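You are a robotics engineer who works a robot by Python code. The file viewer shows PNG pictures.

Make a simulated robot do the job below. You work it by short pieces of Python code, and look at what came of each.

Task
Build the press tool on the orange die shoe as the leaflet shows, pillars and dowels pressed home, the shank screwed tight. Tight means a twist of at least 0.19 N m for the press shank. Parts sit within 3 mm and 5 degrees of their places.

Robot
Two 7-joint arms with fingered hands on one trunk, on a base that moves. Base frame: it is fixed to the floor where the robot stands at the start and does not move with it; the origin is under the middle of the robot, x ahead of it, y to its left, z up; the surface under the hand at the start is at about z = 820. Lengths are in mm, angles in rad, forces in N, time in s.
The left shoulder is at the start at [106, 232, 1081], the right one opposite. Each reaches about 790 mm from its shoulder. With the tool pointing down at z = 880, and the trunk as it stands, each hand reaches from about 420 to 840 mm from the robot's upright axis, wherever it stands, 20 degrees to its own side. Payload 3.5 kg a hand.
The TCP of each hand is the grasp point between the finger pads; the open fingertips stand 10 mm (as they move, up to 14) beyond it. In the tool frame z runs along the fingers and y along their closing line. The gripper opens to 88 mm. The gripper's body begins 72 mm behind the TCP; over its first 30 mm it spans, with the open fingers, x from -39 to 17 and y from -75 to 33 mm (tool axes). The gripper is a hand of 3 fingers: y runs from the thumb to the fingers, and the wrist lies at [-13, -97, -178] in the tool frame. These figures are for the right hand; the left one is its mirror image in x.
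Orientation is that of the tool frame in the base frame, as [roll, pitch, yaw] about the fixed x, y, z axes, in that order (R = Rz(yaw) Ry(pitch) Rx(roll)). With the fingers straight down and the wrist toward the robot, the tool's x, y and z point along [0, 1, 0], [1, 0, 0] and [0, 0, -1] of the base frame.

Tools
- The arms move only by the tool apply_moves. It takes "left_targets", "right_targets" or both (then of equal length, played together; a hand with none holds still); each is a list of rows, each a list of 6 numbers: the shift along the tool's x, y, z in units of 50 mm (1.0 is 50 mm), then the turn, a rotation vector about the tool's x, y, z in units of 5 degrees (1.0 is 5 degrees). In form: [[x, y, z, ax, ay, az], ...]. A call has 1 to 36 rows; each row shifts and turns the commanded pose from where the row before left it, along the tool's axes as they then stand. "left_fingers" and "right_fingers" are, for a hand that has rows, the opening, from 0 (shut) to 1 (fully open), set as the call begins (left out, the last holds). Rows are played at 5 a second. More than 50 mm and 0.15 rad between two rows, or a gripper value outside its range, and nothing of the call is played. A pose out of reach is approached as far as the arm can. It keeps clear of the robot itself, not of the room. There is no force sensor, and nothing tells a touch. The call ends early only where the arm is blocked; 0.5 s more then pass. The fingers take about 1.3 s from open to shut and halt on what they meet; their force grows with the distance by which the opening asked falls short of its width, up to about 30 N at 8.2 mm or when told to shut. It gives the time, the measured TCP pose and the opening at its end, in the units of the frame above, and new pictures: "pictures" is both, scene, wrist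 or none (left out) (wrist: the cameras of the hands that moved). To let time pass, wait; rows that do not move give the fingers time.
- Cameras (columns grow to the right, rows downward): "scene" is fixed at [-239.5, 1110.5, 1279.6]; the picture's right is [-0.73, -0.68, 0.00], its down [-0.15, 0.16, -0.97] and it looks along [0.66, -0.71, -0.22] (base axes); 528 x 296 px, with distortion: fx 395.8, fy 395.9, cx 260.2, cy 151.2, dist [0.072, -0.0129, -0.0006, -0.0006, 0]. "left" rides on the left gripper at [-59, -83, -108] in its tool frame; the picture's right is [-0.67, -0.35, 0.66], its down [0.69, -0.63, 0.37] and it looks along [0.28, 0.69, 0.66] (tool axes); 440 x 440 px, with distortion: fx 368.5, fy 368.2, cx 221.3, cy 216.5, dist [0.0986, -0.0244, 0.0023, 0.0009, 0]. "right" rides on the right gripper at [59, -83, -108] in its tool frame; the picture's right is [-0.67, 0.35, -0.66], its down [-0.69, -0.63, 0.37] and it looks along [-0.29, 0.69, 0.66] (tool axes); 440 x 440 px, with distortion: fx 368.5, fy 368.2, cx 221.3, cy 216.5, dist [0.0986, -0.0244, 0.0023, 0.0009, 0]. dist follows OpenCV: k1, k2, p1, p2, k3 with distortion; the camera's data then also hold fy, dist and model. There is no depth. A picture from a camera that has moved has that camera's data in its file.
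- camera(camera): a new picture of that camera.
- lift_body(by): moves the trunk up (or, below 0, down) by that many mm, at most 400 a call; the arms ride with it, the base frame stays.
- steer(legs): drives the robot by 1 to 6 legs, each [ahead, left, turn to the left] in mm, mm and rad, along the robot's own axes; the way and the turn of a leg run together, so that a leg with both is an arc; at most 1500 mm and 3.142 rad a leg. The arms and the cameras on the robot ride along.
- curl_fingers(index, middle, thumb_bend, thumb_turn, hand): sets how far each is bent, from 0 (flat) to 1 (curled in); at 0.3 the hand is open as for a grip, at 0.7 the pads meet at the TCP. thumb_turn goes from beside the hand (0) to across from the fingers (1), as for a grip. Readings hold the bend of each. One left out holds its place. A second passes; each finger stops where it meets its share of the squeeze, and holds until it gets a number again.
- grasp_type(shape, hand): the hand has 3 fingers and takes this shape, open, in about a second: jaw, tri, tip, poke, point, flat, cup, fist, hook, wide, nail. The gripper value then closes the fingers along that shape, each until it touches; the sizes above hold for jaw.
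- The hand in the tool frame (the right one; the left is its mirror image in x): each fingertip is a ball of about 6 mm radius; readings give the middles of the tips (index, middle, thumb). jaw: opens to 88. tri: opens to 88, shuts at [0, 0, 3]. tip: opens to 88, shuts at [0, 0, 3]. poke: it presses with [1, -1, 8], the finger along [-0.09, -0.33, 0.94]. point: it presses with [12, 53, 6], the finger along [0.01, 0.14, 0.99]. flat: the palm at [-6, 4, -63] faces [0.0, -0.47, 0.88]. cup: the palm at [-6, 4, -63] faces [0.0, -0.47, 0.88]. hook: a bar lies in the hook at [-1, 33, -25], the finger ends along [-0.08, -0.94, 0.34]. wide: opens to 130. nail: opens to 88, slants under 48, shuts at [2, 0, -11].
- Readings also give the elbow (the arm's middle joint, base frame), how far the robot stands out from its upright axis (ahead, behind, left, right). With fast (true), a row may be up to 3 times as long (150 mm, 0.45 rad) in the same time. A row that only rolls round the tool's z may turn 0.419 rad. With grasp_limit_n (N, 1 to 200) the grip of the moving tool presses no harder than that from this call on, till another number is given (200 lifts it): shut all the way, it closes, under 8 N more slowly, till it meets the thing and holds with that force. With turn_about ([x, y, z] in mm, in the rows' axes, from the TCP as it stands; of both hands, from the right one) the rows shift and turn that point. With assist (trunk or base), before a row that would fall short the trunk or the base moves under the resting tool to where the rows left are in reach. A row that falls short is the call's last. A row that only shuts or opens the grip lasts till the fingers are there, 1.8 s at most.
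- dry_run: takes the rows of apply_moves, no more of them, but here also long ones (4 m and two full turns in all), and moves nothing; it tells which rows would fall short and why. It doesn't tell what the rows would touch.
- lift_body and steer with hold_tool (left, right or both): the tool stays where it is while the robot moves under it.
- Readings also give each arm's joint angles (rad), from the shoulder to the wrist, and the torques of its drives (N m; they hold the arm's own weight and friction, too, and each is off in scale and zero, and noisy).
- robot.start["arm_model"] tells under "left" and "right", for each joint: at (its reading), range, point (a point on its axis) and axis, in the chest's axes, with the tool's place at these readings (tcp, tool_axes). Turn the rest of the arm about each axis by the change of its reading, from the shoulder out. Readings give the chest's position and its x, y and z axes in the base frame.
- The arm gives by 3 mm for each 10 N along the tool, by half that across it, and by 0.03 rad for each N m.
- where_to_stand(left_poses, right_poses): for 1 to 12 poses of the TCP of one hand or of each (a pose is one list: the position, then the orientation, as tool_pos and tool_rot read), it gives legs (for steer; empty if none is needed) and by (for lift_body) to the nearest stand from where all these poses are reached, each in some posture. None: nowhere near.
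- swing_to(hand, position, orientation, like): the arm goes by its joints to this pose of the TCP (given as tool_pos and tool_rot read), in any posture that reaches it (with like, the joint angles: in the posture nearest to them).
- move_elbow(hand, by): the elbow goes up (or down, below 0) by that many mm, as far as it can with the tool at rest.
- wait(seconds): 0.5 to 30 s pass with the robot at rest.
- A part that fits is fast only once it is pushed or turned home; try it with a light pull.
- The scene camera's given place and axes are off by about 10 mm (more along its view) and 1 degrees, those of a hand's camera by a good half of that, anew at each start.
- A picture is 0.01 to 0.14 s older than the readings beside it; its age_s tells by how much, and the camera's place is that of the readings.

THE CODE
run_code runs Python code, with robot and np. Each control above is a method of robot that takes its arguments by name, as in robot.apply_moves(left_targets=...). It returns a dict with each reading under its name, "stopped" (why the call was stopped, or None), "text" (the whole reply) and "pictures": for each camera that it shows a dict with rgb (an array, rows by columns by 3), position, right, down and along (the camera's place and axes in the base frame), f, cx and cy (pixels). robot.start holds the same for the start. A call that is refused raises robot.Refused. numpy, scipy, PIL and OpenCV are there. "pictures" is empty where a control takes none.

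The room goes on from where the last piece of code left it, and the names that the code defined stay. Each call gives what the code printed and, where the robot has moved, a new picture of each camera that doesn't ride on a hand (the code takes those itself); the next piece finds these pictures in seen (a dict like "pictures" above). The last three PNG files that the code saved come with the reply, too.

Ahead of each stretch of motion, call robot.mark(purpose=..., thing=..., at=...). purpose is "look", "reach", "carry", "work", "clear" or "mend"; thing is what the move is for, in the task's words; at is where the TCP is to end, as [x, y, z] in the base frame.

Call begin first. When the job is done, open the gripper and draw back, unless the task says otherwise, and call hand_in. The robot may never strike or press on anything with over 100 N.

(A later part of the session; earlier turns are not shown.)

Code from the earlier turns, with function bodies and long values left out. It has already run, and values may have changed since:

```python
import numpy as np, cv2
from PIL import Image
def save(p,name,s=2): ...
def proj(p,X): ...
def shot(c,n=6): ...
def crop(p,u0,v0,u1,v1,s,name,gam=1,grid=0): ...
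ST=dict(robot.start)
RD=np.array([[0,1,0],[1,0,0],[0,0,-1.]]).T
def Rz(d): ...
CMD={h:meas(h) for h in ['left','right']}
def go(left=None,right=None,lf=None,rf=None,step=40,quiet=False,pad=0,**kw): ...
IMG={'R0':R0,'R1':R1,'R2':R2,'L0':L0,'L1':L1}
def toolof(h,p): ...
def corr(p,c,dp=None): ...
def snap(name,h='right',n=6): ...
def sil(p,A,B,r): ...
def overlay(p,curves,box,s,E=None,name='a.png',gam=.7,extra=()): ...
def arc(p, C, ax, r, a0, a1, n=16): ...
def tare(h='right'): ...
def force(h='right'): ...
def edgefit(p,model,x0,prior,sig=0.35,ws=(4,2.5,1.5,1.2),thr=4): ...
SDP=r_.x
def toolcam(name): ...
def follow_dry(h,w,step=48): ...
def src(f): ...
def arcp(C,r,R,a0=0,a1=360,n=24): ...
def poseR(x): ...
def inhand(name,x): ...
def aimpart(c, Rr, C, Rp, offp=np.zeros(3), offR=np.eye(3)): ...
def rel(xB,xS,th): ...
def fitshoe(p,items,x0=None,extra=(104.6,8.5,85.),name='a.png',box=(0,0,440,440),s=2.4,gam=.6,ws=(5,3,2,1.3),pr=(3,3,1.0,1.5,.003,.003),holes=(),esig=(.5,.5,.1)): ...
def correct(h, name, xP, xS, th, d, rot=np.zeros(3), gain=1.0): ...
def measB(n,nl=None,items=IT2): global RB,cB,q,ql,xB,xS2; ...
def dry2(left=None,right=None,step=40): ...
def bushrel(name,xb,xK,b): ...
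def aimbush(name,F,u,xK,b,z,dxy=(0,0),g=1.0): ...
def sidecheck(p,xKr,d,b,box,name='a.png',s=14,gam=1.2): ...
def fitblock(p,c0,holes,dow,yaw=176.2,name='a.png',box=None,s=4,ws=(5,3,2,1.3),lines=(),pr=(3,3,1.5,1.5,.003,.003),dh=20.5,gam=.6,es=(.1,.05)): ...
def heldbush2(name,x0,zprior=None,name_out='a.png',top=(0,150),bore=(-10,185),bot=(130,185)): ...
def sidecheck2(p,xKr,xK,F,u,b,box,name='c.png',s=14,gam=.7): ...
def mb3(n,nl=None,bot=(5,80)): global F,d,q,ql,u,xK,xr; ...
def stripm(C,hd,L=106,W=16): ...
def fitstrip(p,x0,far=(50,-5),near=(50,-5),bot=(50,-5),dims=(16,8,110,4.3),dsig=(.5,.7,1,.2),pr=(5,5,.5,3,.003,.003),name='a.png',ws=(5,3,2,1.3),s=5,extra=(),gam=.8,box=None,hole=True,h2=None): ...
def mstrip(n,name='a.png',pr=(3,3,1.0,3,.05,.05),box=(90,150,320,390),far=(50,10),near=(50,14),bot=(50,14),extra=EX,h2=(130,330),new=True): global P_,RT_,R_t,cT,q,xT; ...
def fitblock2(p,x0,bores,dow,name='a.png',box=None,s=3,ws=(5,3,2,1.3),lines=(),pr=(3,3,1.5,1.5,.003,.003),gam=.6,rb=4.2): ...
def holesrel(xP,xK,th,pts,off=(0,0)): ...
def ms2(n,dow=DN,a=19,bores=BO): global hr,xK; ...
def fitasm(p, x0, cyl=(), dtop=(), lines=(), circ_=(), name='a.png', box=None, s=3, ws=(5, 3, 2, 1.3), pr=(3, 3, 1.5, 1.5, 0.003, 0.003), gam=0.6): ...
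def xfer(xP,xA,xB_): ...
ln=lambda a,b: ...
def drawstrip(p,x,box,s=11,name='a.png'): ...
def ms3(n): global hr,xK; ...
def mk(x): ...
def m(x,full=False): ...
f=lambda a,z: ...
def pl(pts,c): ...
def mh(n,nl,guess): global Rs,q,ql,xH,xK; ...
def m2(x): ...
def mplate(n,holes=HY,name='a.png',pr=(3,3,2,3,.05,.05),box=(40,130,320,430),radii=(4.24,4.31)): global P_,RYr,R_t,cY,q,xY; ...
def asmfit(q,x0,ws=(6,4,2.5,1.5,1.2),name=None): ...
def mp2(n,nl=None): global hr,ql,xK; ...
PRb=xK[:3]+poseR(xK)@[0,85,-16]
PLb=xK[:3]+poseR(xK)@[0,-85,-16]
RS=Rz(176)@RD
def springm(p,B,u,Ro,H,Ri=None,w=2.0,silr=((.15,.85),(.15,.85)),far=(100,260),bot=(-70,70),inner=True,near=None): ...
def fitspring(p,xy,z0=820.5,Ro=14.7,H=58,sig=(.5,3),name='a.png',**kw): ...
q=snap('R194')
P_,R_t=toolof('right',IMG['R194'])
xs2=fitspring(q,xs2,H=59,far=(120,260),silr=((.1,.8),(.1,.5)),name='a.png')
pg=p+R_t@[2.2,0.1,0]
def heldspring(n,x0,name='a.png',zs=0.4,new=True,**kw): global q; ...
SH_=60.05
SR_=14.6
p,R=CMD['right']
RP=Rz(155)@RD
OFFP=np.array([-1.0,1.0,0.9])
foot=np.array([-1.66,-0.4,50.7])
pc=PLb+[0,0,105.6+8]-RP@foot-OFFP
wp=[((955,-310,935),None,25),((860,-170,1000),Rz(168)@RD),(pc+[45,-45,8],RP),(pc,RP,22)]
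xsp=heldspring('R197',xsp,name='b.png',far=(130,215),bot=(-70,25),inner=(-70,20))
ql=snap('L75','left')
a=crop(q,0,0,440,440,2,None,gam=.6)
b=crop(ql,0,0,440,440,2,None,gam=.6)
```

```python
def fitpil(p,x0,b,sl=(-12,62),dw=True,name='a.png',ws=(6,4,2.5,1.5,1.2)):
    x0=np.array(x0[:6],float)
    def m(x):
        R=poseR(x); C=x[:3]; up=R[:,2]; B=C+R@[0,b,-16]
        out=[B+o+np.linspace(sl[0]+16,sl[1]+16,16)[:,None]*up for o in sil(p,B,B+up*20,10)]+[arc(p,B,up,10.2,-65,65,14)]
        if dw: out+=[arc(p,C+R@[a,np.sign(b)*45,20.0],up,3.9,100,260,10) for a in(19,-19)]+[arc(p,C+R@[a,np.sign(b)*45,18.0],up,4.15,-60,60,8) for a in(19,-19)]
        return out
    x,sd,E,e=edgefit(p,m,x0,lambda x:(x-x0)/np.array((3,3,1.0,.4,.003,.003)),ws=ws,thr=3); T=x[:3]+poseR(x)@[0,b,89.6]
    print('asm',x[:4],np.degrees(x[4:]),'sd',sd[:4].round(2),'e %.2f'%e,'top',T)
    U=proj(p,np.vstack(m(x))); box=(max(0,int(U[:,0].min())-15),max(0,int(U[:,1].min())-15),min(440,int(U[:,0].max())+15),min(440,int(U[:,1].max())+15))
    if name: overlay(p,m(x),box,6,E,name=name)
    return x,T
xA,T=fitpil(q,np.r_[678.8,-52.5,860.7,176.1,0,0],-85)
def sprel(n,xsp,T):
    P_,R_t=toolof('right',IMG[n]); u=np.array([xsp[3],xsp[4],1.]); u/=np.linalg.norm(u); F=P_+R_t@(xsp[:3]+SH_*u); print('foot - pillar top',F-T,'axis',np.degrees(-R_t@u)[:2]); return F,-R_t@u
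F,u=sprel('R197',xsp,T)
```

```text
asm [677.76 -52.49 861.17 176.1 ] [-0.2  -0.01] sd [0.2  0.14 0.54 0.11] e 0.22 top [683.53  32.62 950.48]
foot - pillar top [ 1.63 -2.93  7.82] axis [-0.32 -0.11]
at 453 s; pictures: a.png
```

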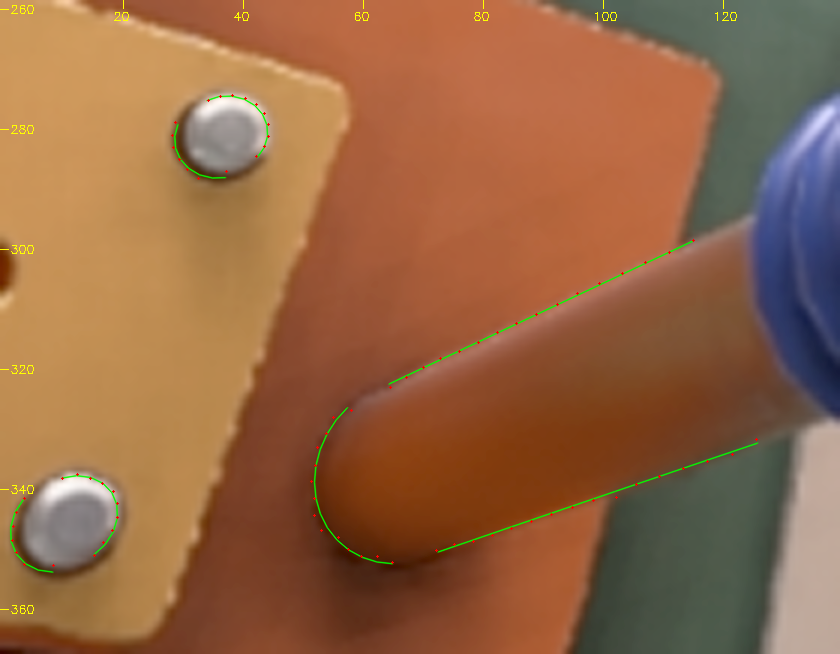

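```python
p,R=CMD['right']; d=T-F
go(right=[(p+[d[0],d[1],-4],R,3),(p+[d[0],d[1],-14],R,2.5)]); force()
xsp=heldspring('R198',xsp,name='b.png',far=(130,215),bot=(-70,25),inner=(-70,20))
xA,T=fitpil(q,xA,-85,sl=(-12,55)); F,u=sprel('R198',xsp,T)
```

```text
right t 455.1 pos [682.1  32.1 999.2] err [-0.92 -0.55  5.1 ] deg [ 0.19  0.39 -0.34] w 24.6 q [ 2.05  0.88 -1.55  1.37 -2.3   1.56 -2.32]
["right joints allow a turn about the tool's z of: [1.047, -0.698]"]
force on thing ~ [ 1.8 -1.  -8. ] dtau [-4.68 -2.4  -2.15  1.58  0.91  0.75 -0.15]
R198 tool [681.91  32.4  998.29] err [-1.1  -0.25  4.19] [ 0.09  0.4  -0.32] tips [[4.3, 17.8, 2.8], [-8.6, 17.8, 3.3], [0.1, -18.8, 1.9]]
spring top [-0.7  -1.98 -8.65] tilt [-3.19  3.02] foot [-4.03  1.18 51.23] sd [0.11 0.2  0.21 0.   0.  ] 0.33
asm [678.9  -52.71 861.57 176.2 ] [-0.27  0.03] sd [0.2  0.14 0.5  0.11] e 0.18 top [684.58  32.54 950.76]
foot - pillar top [-2.37  4.09 -3.69] axis [ 1.77 -4.25]
at 455 s; pictures: scene, b.png, a.png
```

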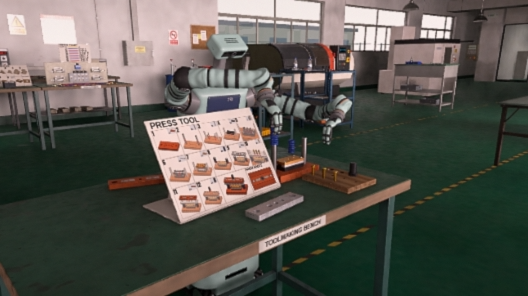

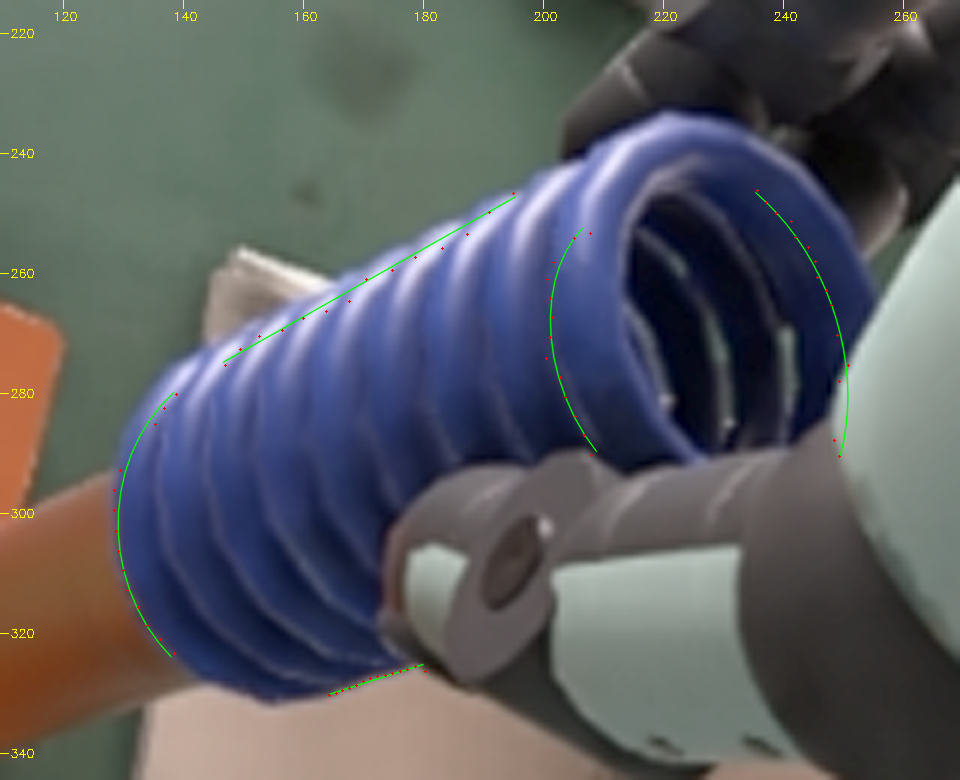

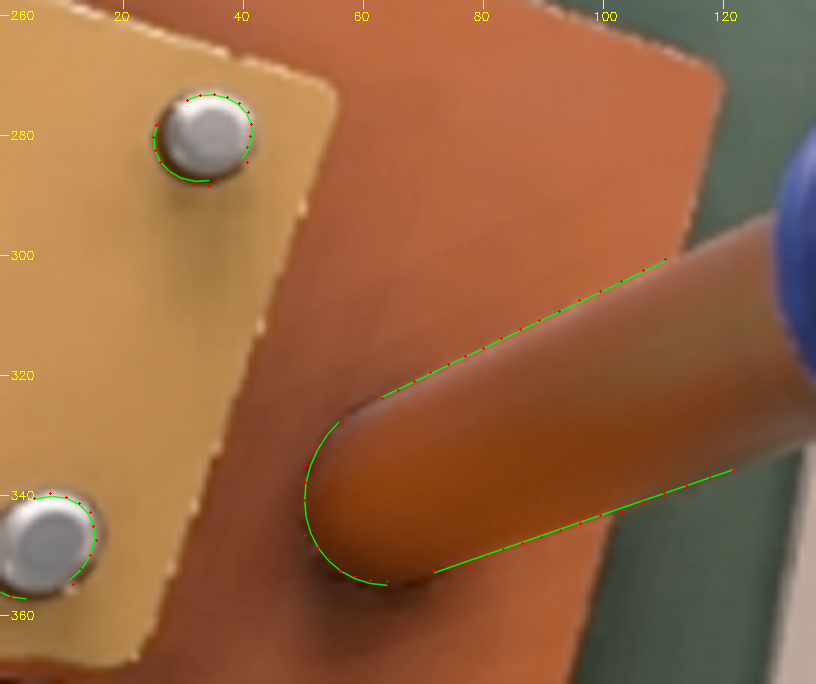

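```python
for z0 in(-12,-13):
    xsp=heldspring('R198',np.r_[-1.8,-0.5,z0,0,0],name='b.png',far=(130,215),bot=(-70,25),inner=(-70,20),new=False,zs=.2); F,u=sprel('R198',xsp,T)
sc=corr(shot('scene',10),np.zeros(6),SDP); crop(sc,255,115,300,175,14,'a.png',gam=.7)
for n in('R197','R198'):
    P_,R_t=toolof('right',IMG[n]); print(n,P_)
```

```text
spring top [ -2.29   0.85 -12.01] tilt [ 0.17 -1.78] foot [-2.11 -1.02 48.01] sd [0.09 0.2  0.16 0.   0.  ] 0.28
foot - pillar top [-1.18  1.41 -0.49] axis [-1.13  0.83]
spring top [ -1.93  -0.1  -12.84] tilt [ 0.12 -1.14] foot [-1.8 -1.3 47.2] sd [0.09 0.16 0.15 0.   0.  ] 0.23
foot - pillar top [-1.05  1.01  0.32] axis [-0.58  0.51]
R197 [ 683.63   28.18 1009.43]
R198 [681.91  32.4  998.29]
at 455 s; pictures: b.png, a.png
```

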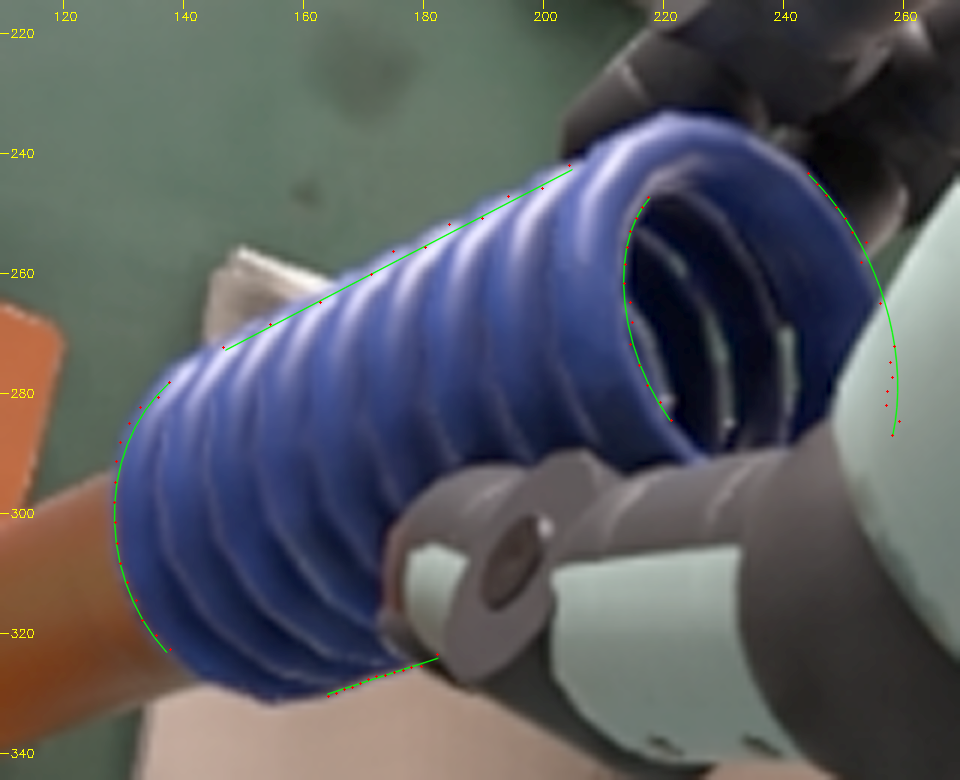

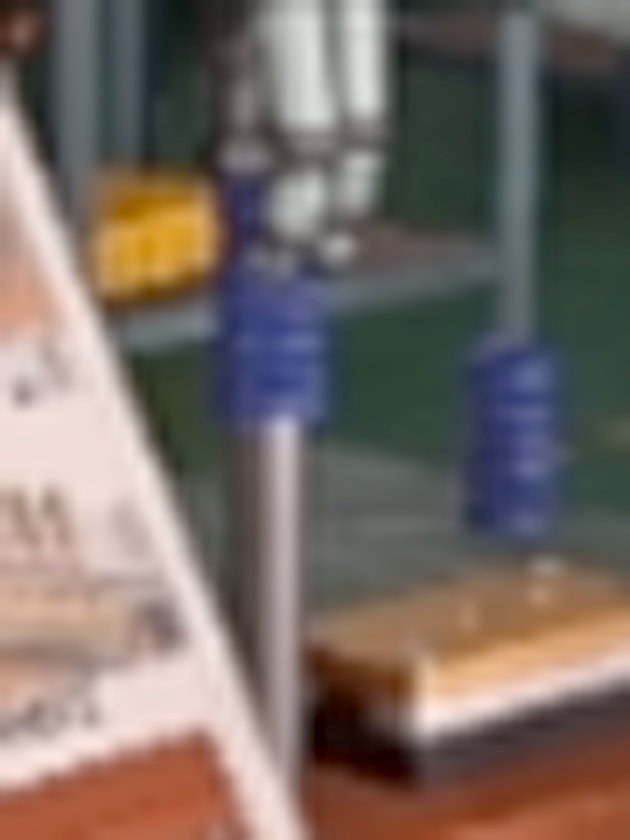

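```python
p,R=CMD['right']
go(right=[(p+[0.3,-0.3,3.2],R,3.3),(p+[1.0,-1.1,3.2],R,1.1),(p+[1.0,-1.1,1.6],R,1.6)]); force()
xsp=heldspring('R199',xsp,name='b.png',far=(140,215),bot=(-70,25),inner=(-70,20))
xA,T=fitpil(q,xA,-85,sl=(-12,55)); F,u=sprel('R199',xsp,T)
```

```text
right t 456.1 pos [683.5  31.9 997.1] err [-0.52  0.35  1.4 ] deg [ 0.17  0.09 -0.11] w 24.6 q [ 2.05  0.88 -1.55  1.38 -2.3   1.57 -2.31]
["right joints allow a turn about the tool's z of: [1.047, -0.698]"]
force on thing ~ [-0.2 -0.1 -0.5] dtau [-0.52 -0.6   0.12 -0.52  0.07  0.07 -0.08]
R199 tool [683.    33.04 997.54] err [-1.02  1.48  1.84] [ 0.2   0.03 -0.12] tips [[5.2, 18.1, 3.4], [-8.6, 17.8, 3.3], [0.1, -18.8, 1.9]]
spring top [ -2.23  -0.34 -11.84] tilt [ 1.15 -1.57] foot [-1.02 -1.98 48.17] sd [0.11 0.24 0.22 0.   0.  ] 0.26
asm [679.03 -51.19 861.15 176.2 ] [-0.51 -0.2 ] sd [0.19 0.13 0.49 0.1 ] e 0.24 top [684.34  34.41 950.02]
foot - pillar top [ 0.86 -1.13 -0.66] axis [-0.9   1.51]
at 456 s; pictures: scene, b.png, a.png
```

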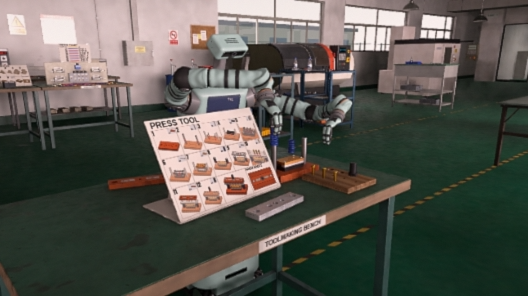

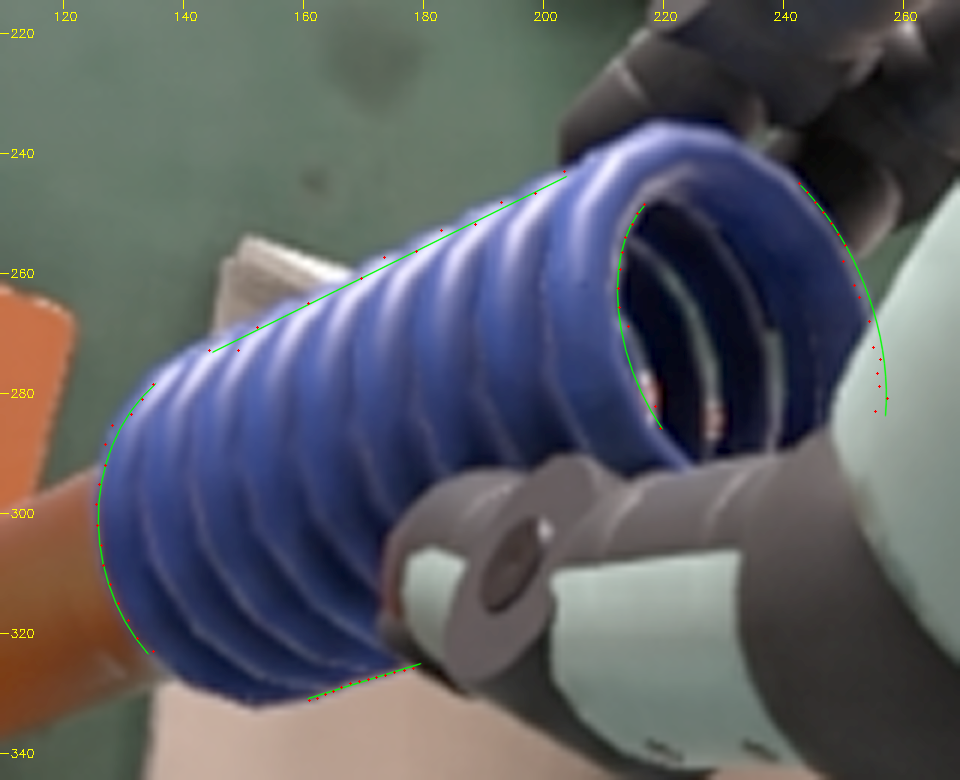

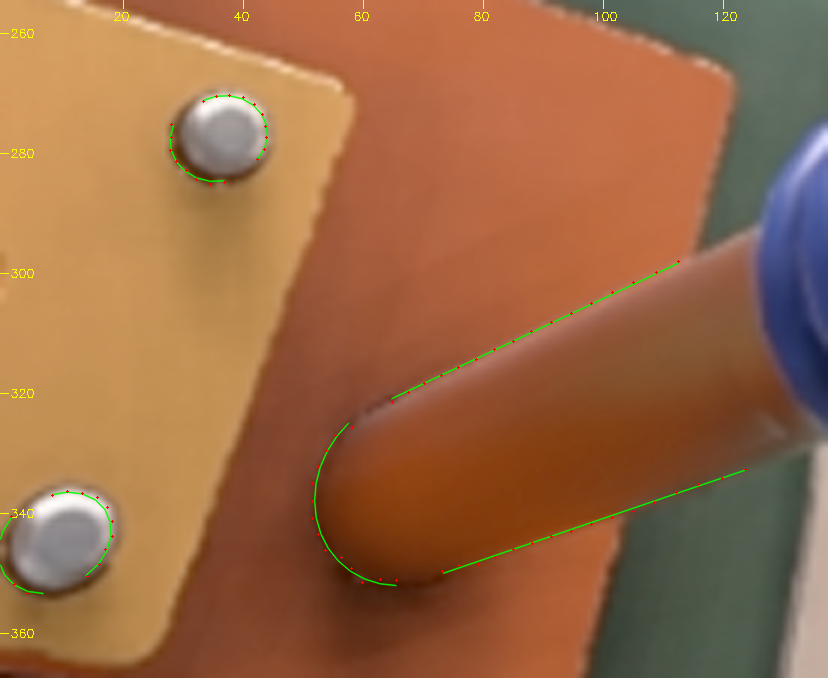

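```python
p,R=CMD['right']; tare()
go(right=[(p+[-0.2,0.2,-5],R,1.7)]); force()
xsp=heldspring('R200',xsp,name='b.png',far=(150,215),bot=(-70,25),inner=(-70,20))
xA,T=fitpil(q,xA,-85,sl=(-12,50),name=None); F,u=sprel('R200',xsp,T)
```

```text
right t 457.3 pos [682.9  32.6 991.7] err [-0.92  0.85  1.  ] deg [ 0.12 -0.02 -0.11] w 24.4 q [ 2.04  0.88 -1.55  1.38 -2.31  1.56 -2.31]
["right joints allow a turn about the tool's z of: [1.222, -0.698]"]
force on thing ~ [-0.3  0.5  0.1] dtau [ 0.65  0.34 -0.48  0.03 -0.14 -0.03  0.06]
R200 tool [683.66  31.63 991.29] err [-0.16 -0.12  0.6 ] [ 0.08 -0.15 -0.26] tips [[5.2, 18.1, 3.4], [-8.6, 17.8, 3.3], [1.5, -19.2, 2.2]]
spring top [ -2.27  -0.05 -11.43] tilt [ 1.64 -2.11] foot [-0.54 -2.26 48.56] sd [0.11 0.24 0.22 0.   0.  ] 0.3
asm [680.   -53.16 860.87 176.2 ] [-0.54 -0.27] sd [0.18 0.13 0.47 0.1 ] e 0.19 top [685.22  32.5  949.69]
foot - pillar top [ 0.84 -1.27 -6.95] axis [-1.35  2.31]
at 457 s; pictures: scene, b.png
```

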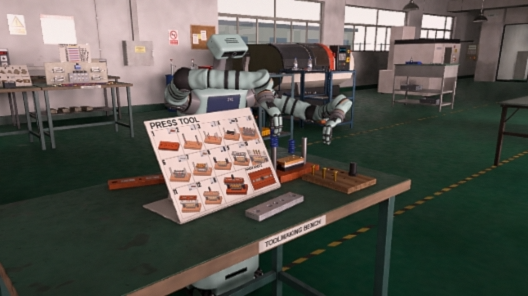

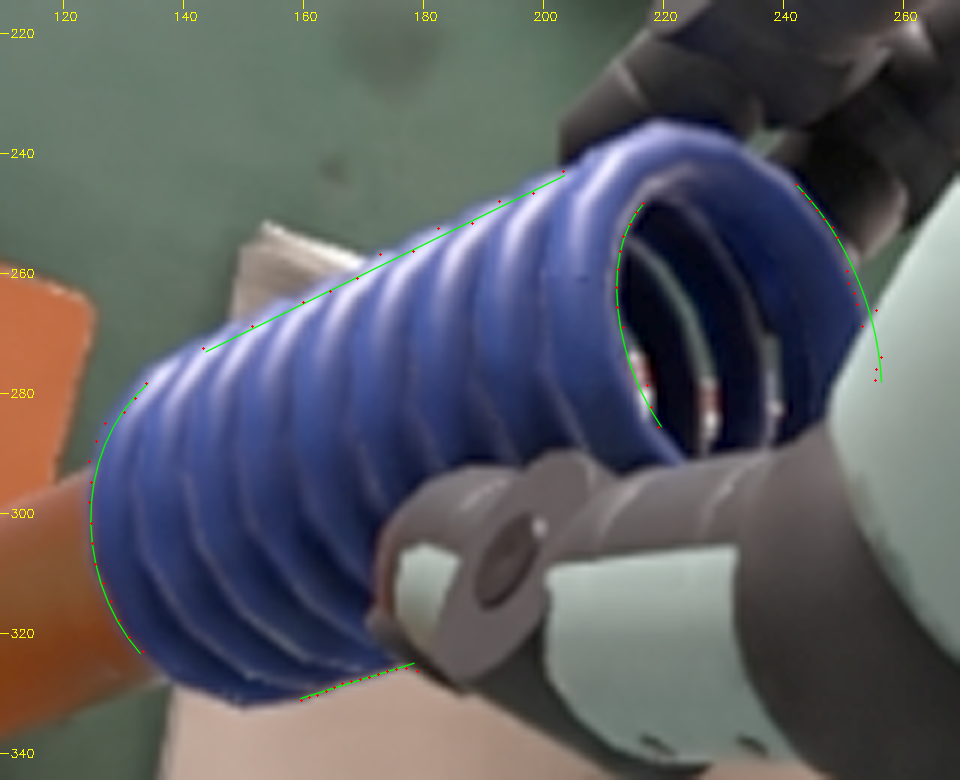

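```python
p,R=CMD['right']; tare()
go(right=[(p+[0.7,-1.1,-15],R,8),(p+[0.7,-1.1,-76],R,16)]); force()
q=snap('R201'); save(q,'a.png',2)
```

```text
right t 458.9 pos [683.6  30.8 916.5] err [-0.92  0.15  1.8 ] deg [ 0.22  0.19 -0.11] w 23.6 q [ 1.92  0.85 -1.58  1.44 -2.39  1.46 -2.15]
["right joints allow a turn about the tool's z of: [1.222, -0.698]"]
force on thing ~ [1.7 1.6 0.4] dtau [-0.94  1.43 -0.16  0.32 -0.03  0.24 -0.08]
R201 tool [683.76  31.04 916.24] err [-0.76  0.38  1.54] [ 0.25  0.06 -0.12] tips [[5.2, 18.1, 3.4], [-8.6, 17.8, 3.3], [1.6, -19.5, 2.6]]
at 459 s; pictures: scene, a.png
```

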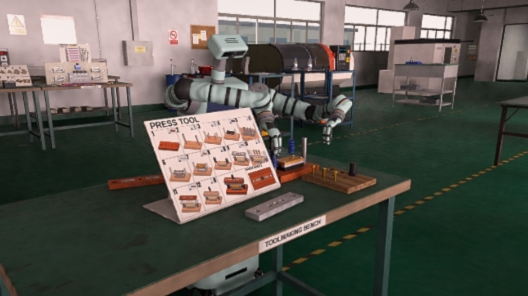

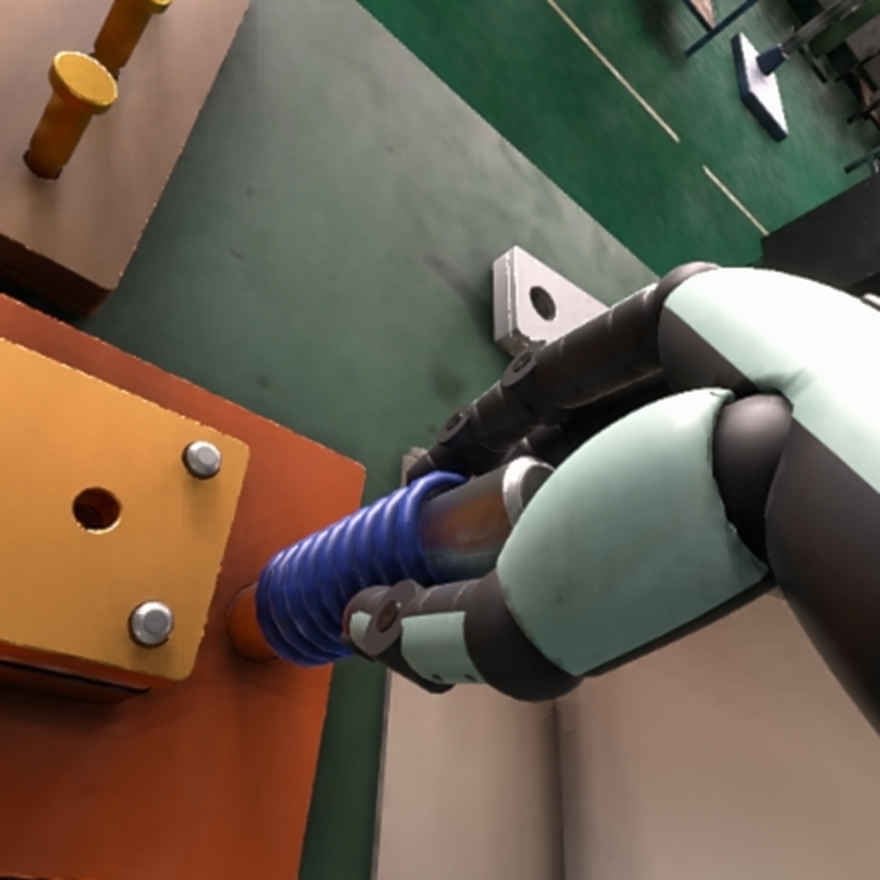

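```python
p,R=CMD['right']; tare()
go(right=[(p+[0,0,-16],R,5)]); f=force()
if f[2]>-4:
    p,R=CMD['right']
    robot.mark(purpose="clear",thing="spring",at=[684,31,975])
    go(right=[(p,R),(p,R)],rf=0.5,quiet=True,grasp_limit_n=200)
q=snap('R202'); save(q,'a.png',2)
```

```text
right t 460.3 pos [683.4  31.5 901.8] err [-1.12  0.85  3.1 ] deg [ 0.22  0.19 -0.11] w 25.5 q [ 1.89  0.84 -1.58  1.44 -2.41  1.44 -2.12]
["right joints allow a turn about the tool's z of: [1.222, -0.698]"]
force on thing ~ [-1.1  1.2 -0.7] dtau [-0.23  0.07 -0.39 -0.89 -0.2   0.07 -0.09]
["right joints allow a turn about the tool's z of: [1.222, -0.698]"]
R202 tool [683.42  33.18 899.68] err [-1.09  2.53  0.99] [ 0.1   0.02 -0.25] tips [[5.1, 26.0, 2.8], [-9.6, 26.5, 2.8], [0.0, -29.8, 3.2]]
at 462 s; pictures: scene, a.png
```

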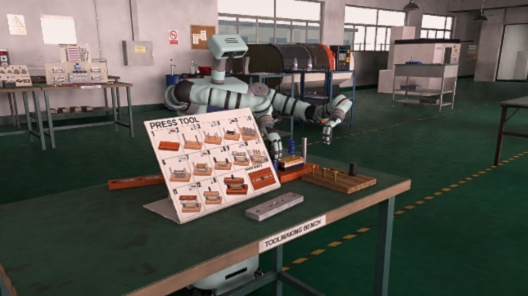

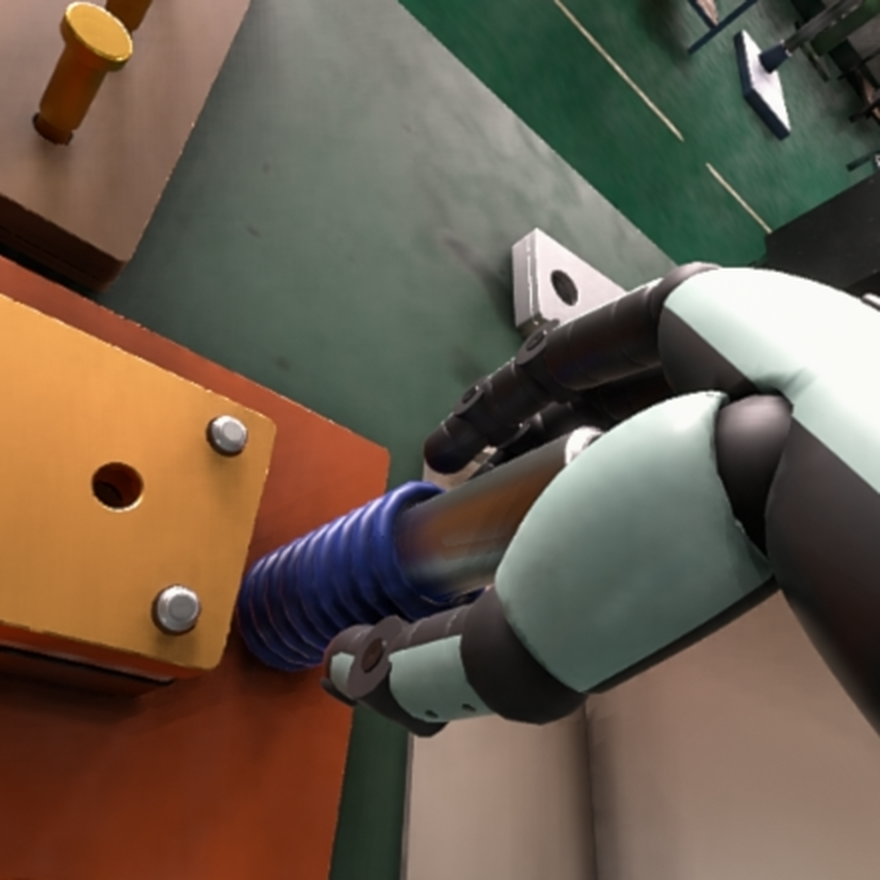

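```python
p,R=CMD['right']
wr=[(p+[0,0,72],R,30),((730,-30,985),Rz(160)@RD),((840,-220,955),Rz(172)@RD),((884,-322,905),RS,30)]
print(dry2(None,wr))
robot.mark(purpose="reach",thing="spring",at=[882,-324,871])
go(right=wr,rf=0.55)
q=snap('R203'); P_,R_t=toolof('right',IMG['R203'])
xs1=fitspring(q,[882.5,-324],H=59,sig=(.1,1),Ro=14.65,silr=((.1,.6),(.1,.85)),name='a.png'); print(R_t.T@(np.array([xs1[0],xs1[1],820.5+xs1[3]])-P_))
```

```text
(16, 'every row is in reach\nright fingertips at the last pose, as now bent (base frame): [[855.0, -325.0, 902.0], [856.0, -310.0, 902.0], [911.0, -324.0, 902.0]]')
right t 465.5 pos [ 880.5 -321.9  905.3] err [-3.5  0.1  0.3] deg [ 0.05 -0.1  -0.37] w 47.1 q [ 2.17  0.15 -1.5   1.6  -2.48  1.77 -1.8 ]
["right joints allow a turn about the tool's z of: [0.0, -1.222]"]
R203 tool [ 882.29 -319.67  905.77] err [-1.71  2.33  0.77] [ 0.13 -0.13 -0.23] tips [[4.8, 28.3, 2.9], [-10.2, 30.5, 2.3], [-0.7, -30.0, 2.5]]
spring [ 883.84 -322.54   14.5    56.28] [0.1  0.08 0.04 0.2 ] 0.52
[ 2.82 -1.69 28.98]
at 465 s; pictures: scene, a.png
```

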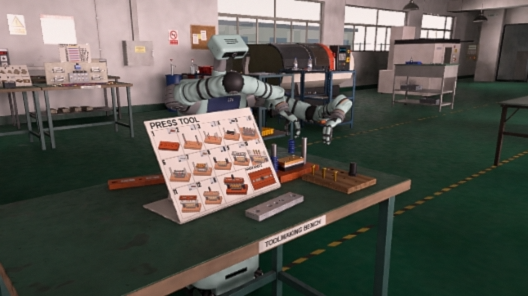

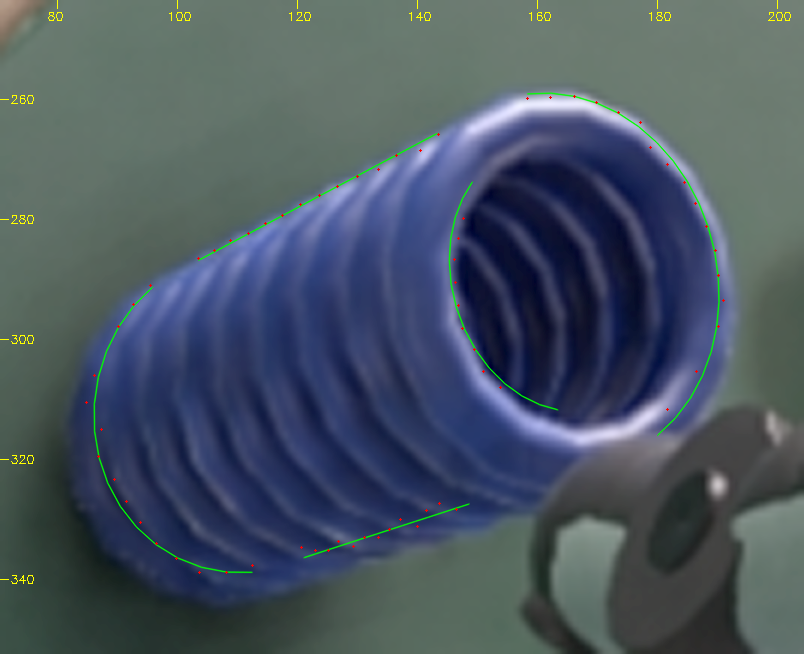

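```python
xs1=fitspring(q,[886.5,-323.3],H=60,sig=(.05,.3),Ro=14.65,silr=((.1,.6),(.1,.85)),name='b.png'); print(R_t.T@(np.array([xs1[0],xs1[1],820.5+xs1[3]])-P_))
p,R=CMD['right']
pg=p+(np.array([xs1[0],xs1[1],820.5+xs1[3]-9.5])-R_t@[-1.8,0,0]-P_)
go(right=[(pg+[0,0,20],R,12),(pg,R,9)],rf=0.5)
q=snap('R204'); P_,R_t=toolof('right',IMG['R204'])
xs1=fitspring(q,xs1,H=60,Ro=14.6,sig=(.05,.5),far=(120,260),silr=((.1,.5),(.1,.8)),name='a.png'); ct=R_t.T@(np.array([xs1[0],xs1[1],820.5+xs1[3]])-P_); print(ct)
```

```text
spring [ 886.56 -323.13   14.72   60.51] [0.07 0.06 0.03 0.12] 0.32
[ 3.2  -4.47 24.76]
right t 467.0 pos [ 886.9 -327.2  869.3] err [-1.24  0.06 -1.43] deg [ 0.16 -0.1  -0.37] w 44.9 q [ 2.14  0.1  -1.56  1.58 -2.49  1.72 -1.72]
["right joints allow a turn about the tool's z of: [0.0, -1.222]"]
R204 tool [ 885.76 -328.65  869.3 ] err [-2.38 -1.39 -1.44] [ 0.3  -0.18 -0.3 ] tips [[5.0, 28.1, 2.9], [-9.6, 28.3, 3.2], [0.3, -29.0, 3.5]]
spring [ 884.46 -324.67   14.67   59.14] [0.08 0.08 0.03 0.12] 0.56
[ -3.93   1.57 -10.33]
at 467 s; pictures: scene, b.png, a.png
```

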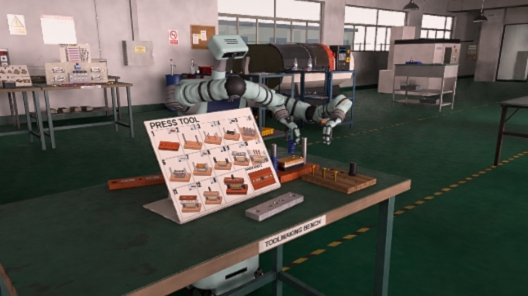

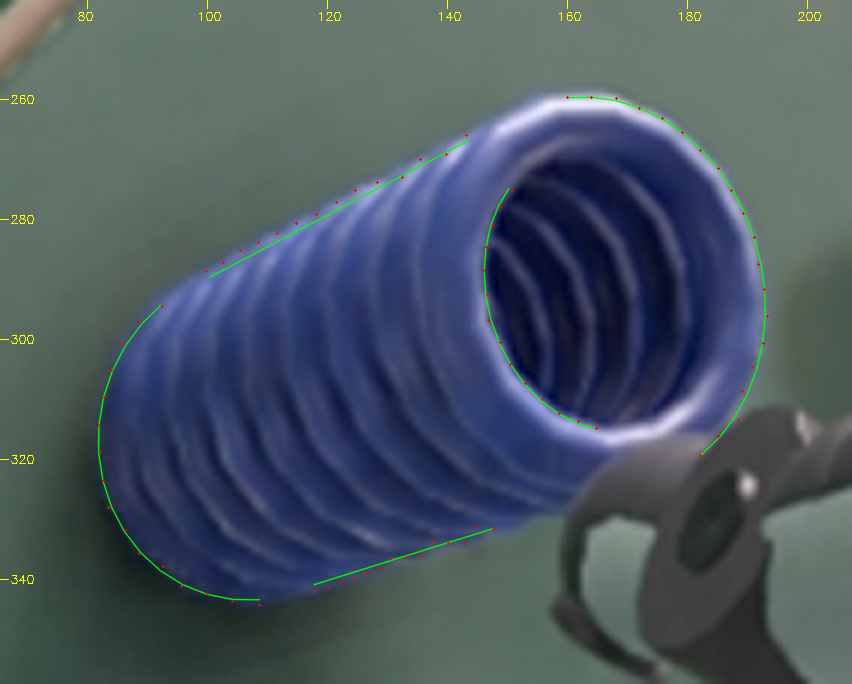

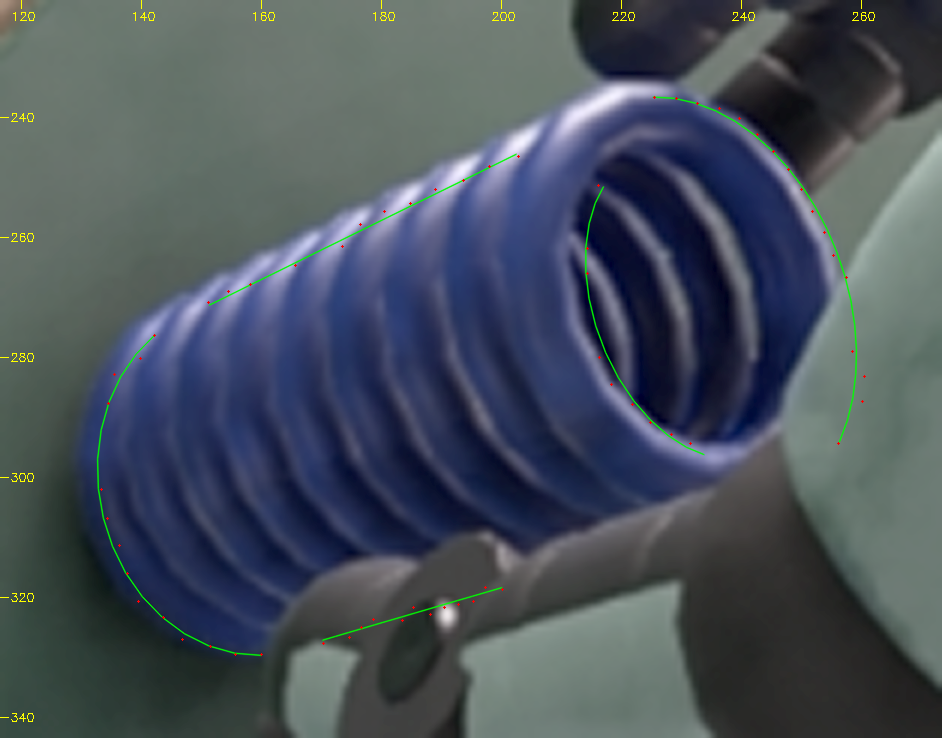

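```python
p,R=CMD['right']; pg=p+R_t@[-0.9,1.0,0]
go(right=[(pg,R,2.5)],quiet=True)
robot.mark(purpose="carry",thing="spring",at=[673,-137,900])
go(right=[(pg,R)],rf=0.25,grasp_limit_n=12); print(ST['right_fingertips'])
KS=dict(far=(150,225),bot=(-70,40),inner=(-70,20),silr=((.02,.2),(.1,.85)))
xsp=heldspring('R205',np.r_[-1.8,0,-10.2,0,0],name='b.png',zs=.3,**KS)
go(right=[(pg+[0,0,15],R,6)]); print(ST['right_fingertips'])
xsp=heldspring('R206',xsp,**KS)
```

```text
["right joints allow a turn about the tool's z of: [0.0, -1.222]"]
right t 469.0 pos [ 886.1 -326.2  870.6] err [-1.11  0.09 -0.14] deg [ 0.16 -0.1  -0.37] w 25.5 q [ 2.14  0.1  -1.56  1.58 -2.49  1.71 -1.72]
["right joints allow a turn about the tool's z of: [0.0, -1.222]"]
[[4.7, 17.5, 2.6], [-10.6, 19.6, 3.1], [-0.1, -17.7, 1.9]]
R205 tool [ 884.9  -327.43  869.15] err [-2.32 -1.15 -1.59] [ 0.19 -0.12 -0.24] tips [[4.7, 17.5, 2.6], [-10.6, 19.6, 3.1], [-0.1, -17.7, 1.9]]
spring top [-2.57  1.09 -9.99] tilt [ 0.33 -0.26] foot [-2.22  0.82 50.06] sd [0.11 0.21 0.22 0.   0.  ] 0.44
right t 470.3 pos [ 884.6 -324.8  885.1] err [-2.61  1.49 -0.64] deg [ 0.16 -0.22 -0.37] w 24.6 q [ 2.17  0.12 -1.54  1.59 -2.46  1.72 -1.74]
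["right joints allow a turn about the tool's z of: [0.0, -1.222]"]
[[6.3, 18.1, 2.6], [-8.8, 19.1, 2.5], [-0.2, -19.5, 2.2]]
R206 tool [ 885.19 -326.44  885.2 ] err [-2.02 -0.16 -0.53] [ 0.23 -0.11 -0.26] tips [[6.3, 18.1, 2.6], [-8.8, 19.1, 2.5], [-0.2, -19.5, 2.2]]
spring top [ -1.96   0.44 -10.1 ] tilt [-0.33  0.11] foot [-2.3   0.56 49.95] sd [0.11 0.2  0.22 0.   0.  ] 0.31
at 470 s; pictures: scene, b.png, a.png
```

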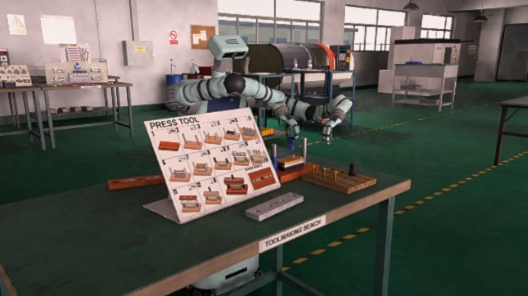

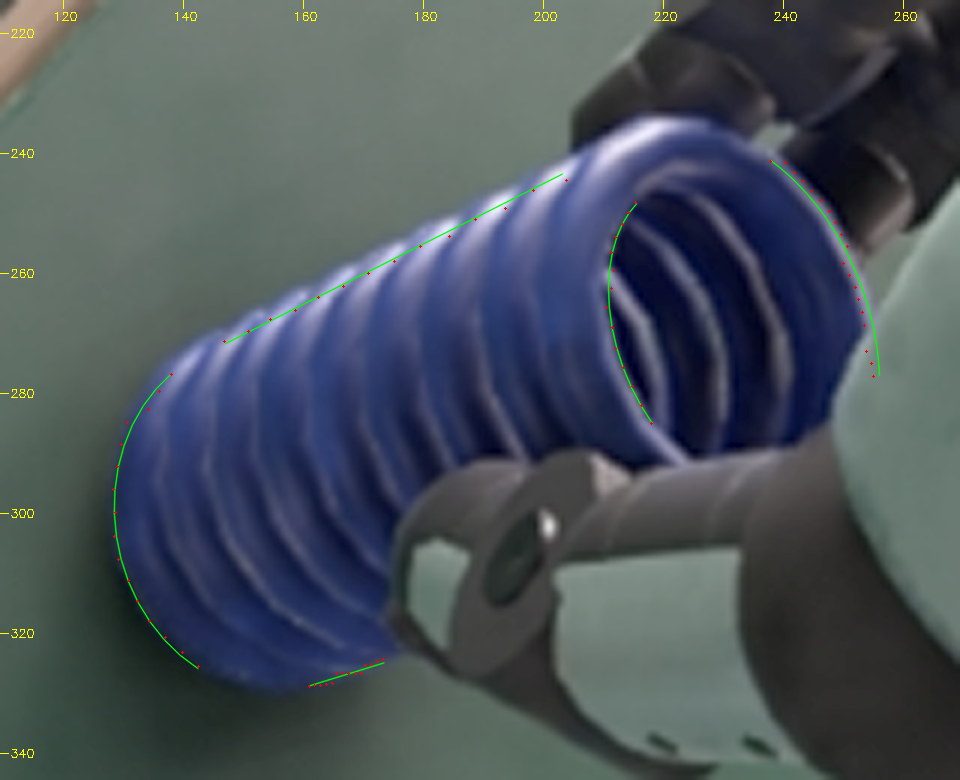

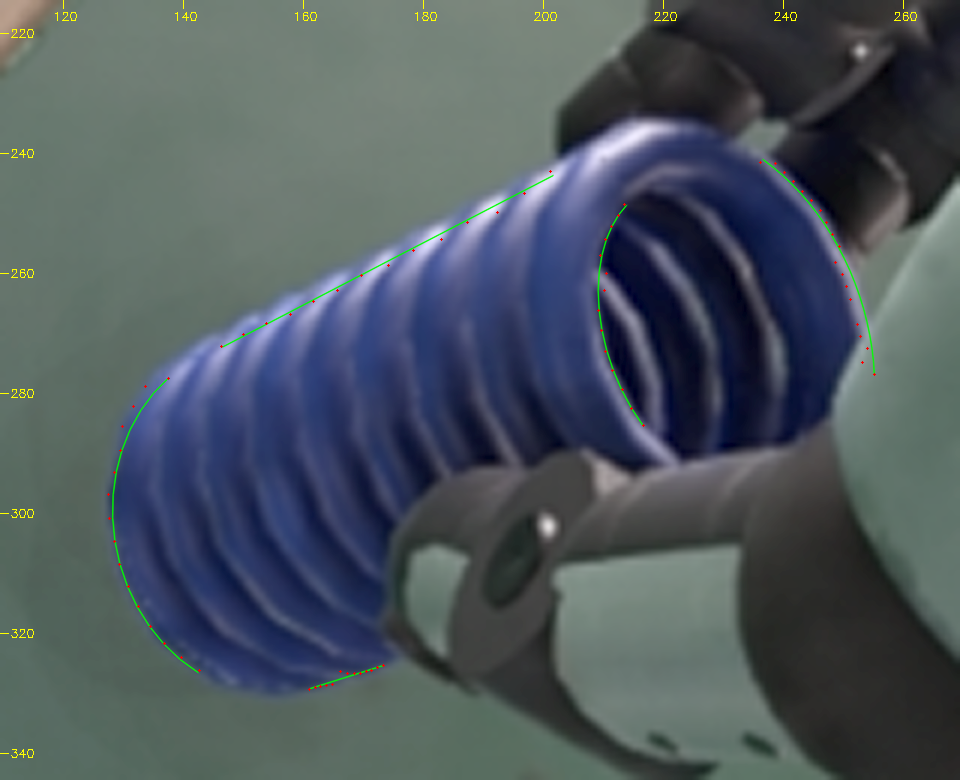

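```python
p,R=CMD['right']; RP=Rz(170)@RD; OFFP=np.array([-1.2,1.0,1.0])
foot=np.array([-2.3,0.56,49.95]); pc=PRb+[0,0,105.6+5]-RP@foot-OFFP
wp=[((870,-305,925),None,25),((780,-205,1000),Rz(172)@RD),(pc+[35,-15,10],RP),(pc,RP,18)]
print(follow_dry('right',wp+[(pc-[0,0,107],RP)]))
go(right=wp); tare()
xsp=heldspring('R207',xsp,name=None,**KS); ql=snap('L76','left')
xA,T=fitpil(q,np.r_[678.8,-52.5,860.7,176.1,0,0],85,name='b.png'); F,u=sprel('R207',xsp,T)
a=crop(q,0,0,440,440,2,None,gam=.6); b=crop(ql,100,0,247,147,6,None,gam=.6)
Image.fromarray(np.hstack([a,b[:880,:880]])).save('a.png')
```

```text
(14, 'every row is in reach\nright fingertips at the last pose, as now bent (base frame): [[654.0, -143.0, 895.0], [655.0, -128.0, 895.0], [691.0, -143.0, 896.0]]')
right t 473.4 pos [ 672.3 -139.5 1005.5] err [-1.72  1.38  1.24] deg [ 0.22 -0.07  0.08] w 24.1 q [ 2.13  0.48 -1.51  1.1  -2.21  1.51 -2.42]
["right joints allow a turn about the tool's z of: [0.698, -0.524]"]
R207 tool [ 670.91 -141.09 1005.3 ] err [-3.11 -0.22  1.04] [ 0.25 -0.01  0.12] tips [[4.8, 17.4, 4.6], [-8.9, 18.0, 2.7], [1.0, -18.1, 2.1]]
spring top [-2.23  0.77 -9.17] tilt [-0.76 -0.8 ] foot [-3.02 -0.07 50.87] sd [0.12 0.22 0.24 0.   0.  ] 0.33
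L76 tool [ 677.37 -310.99  899.9 ] err [-2.63 -0.99 -0.1 ] [0.09 0.13 0.03] tips [[-5.3, 16.9, 3.8], [9.8, 16.2, 2.1], [-0.7, -18.2, 2.4]]
asm [679.4  -53.02 861.08 175.36] [-0.31  0.19] sd [0.21 0.13 0.38 0.14] e 0.31 top [ 672.82 -137.25  951.17]
foot - pillar top [-1.33 -0.67  3.28] axis [-0.93 -0.85]
at 473 s; pictures: scene, b.png, a.png
```

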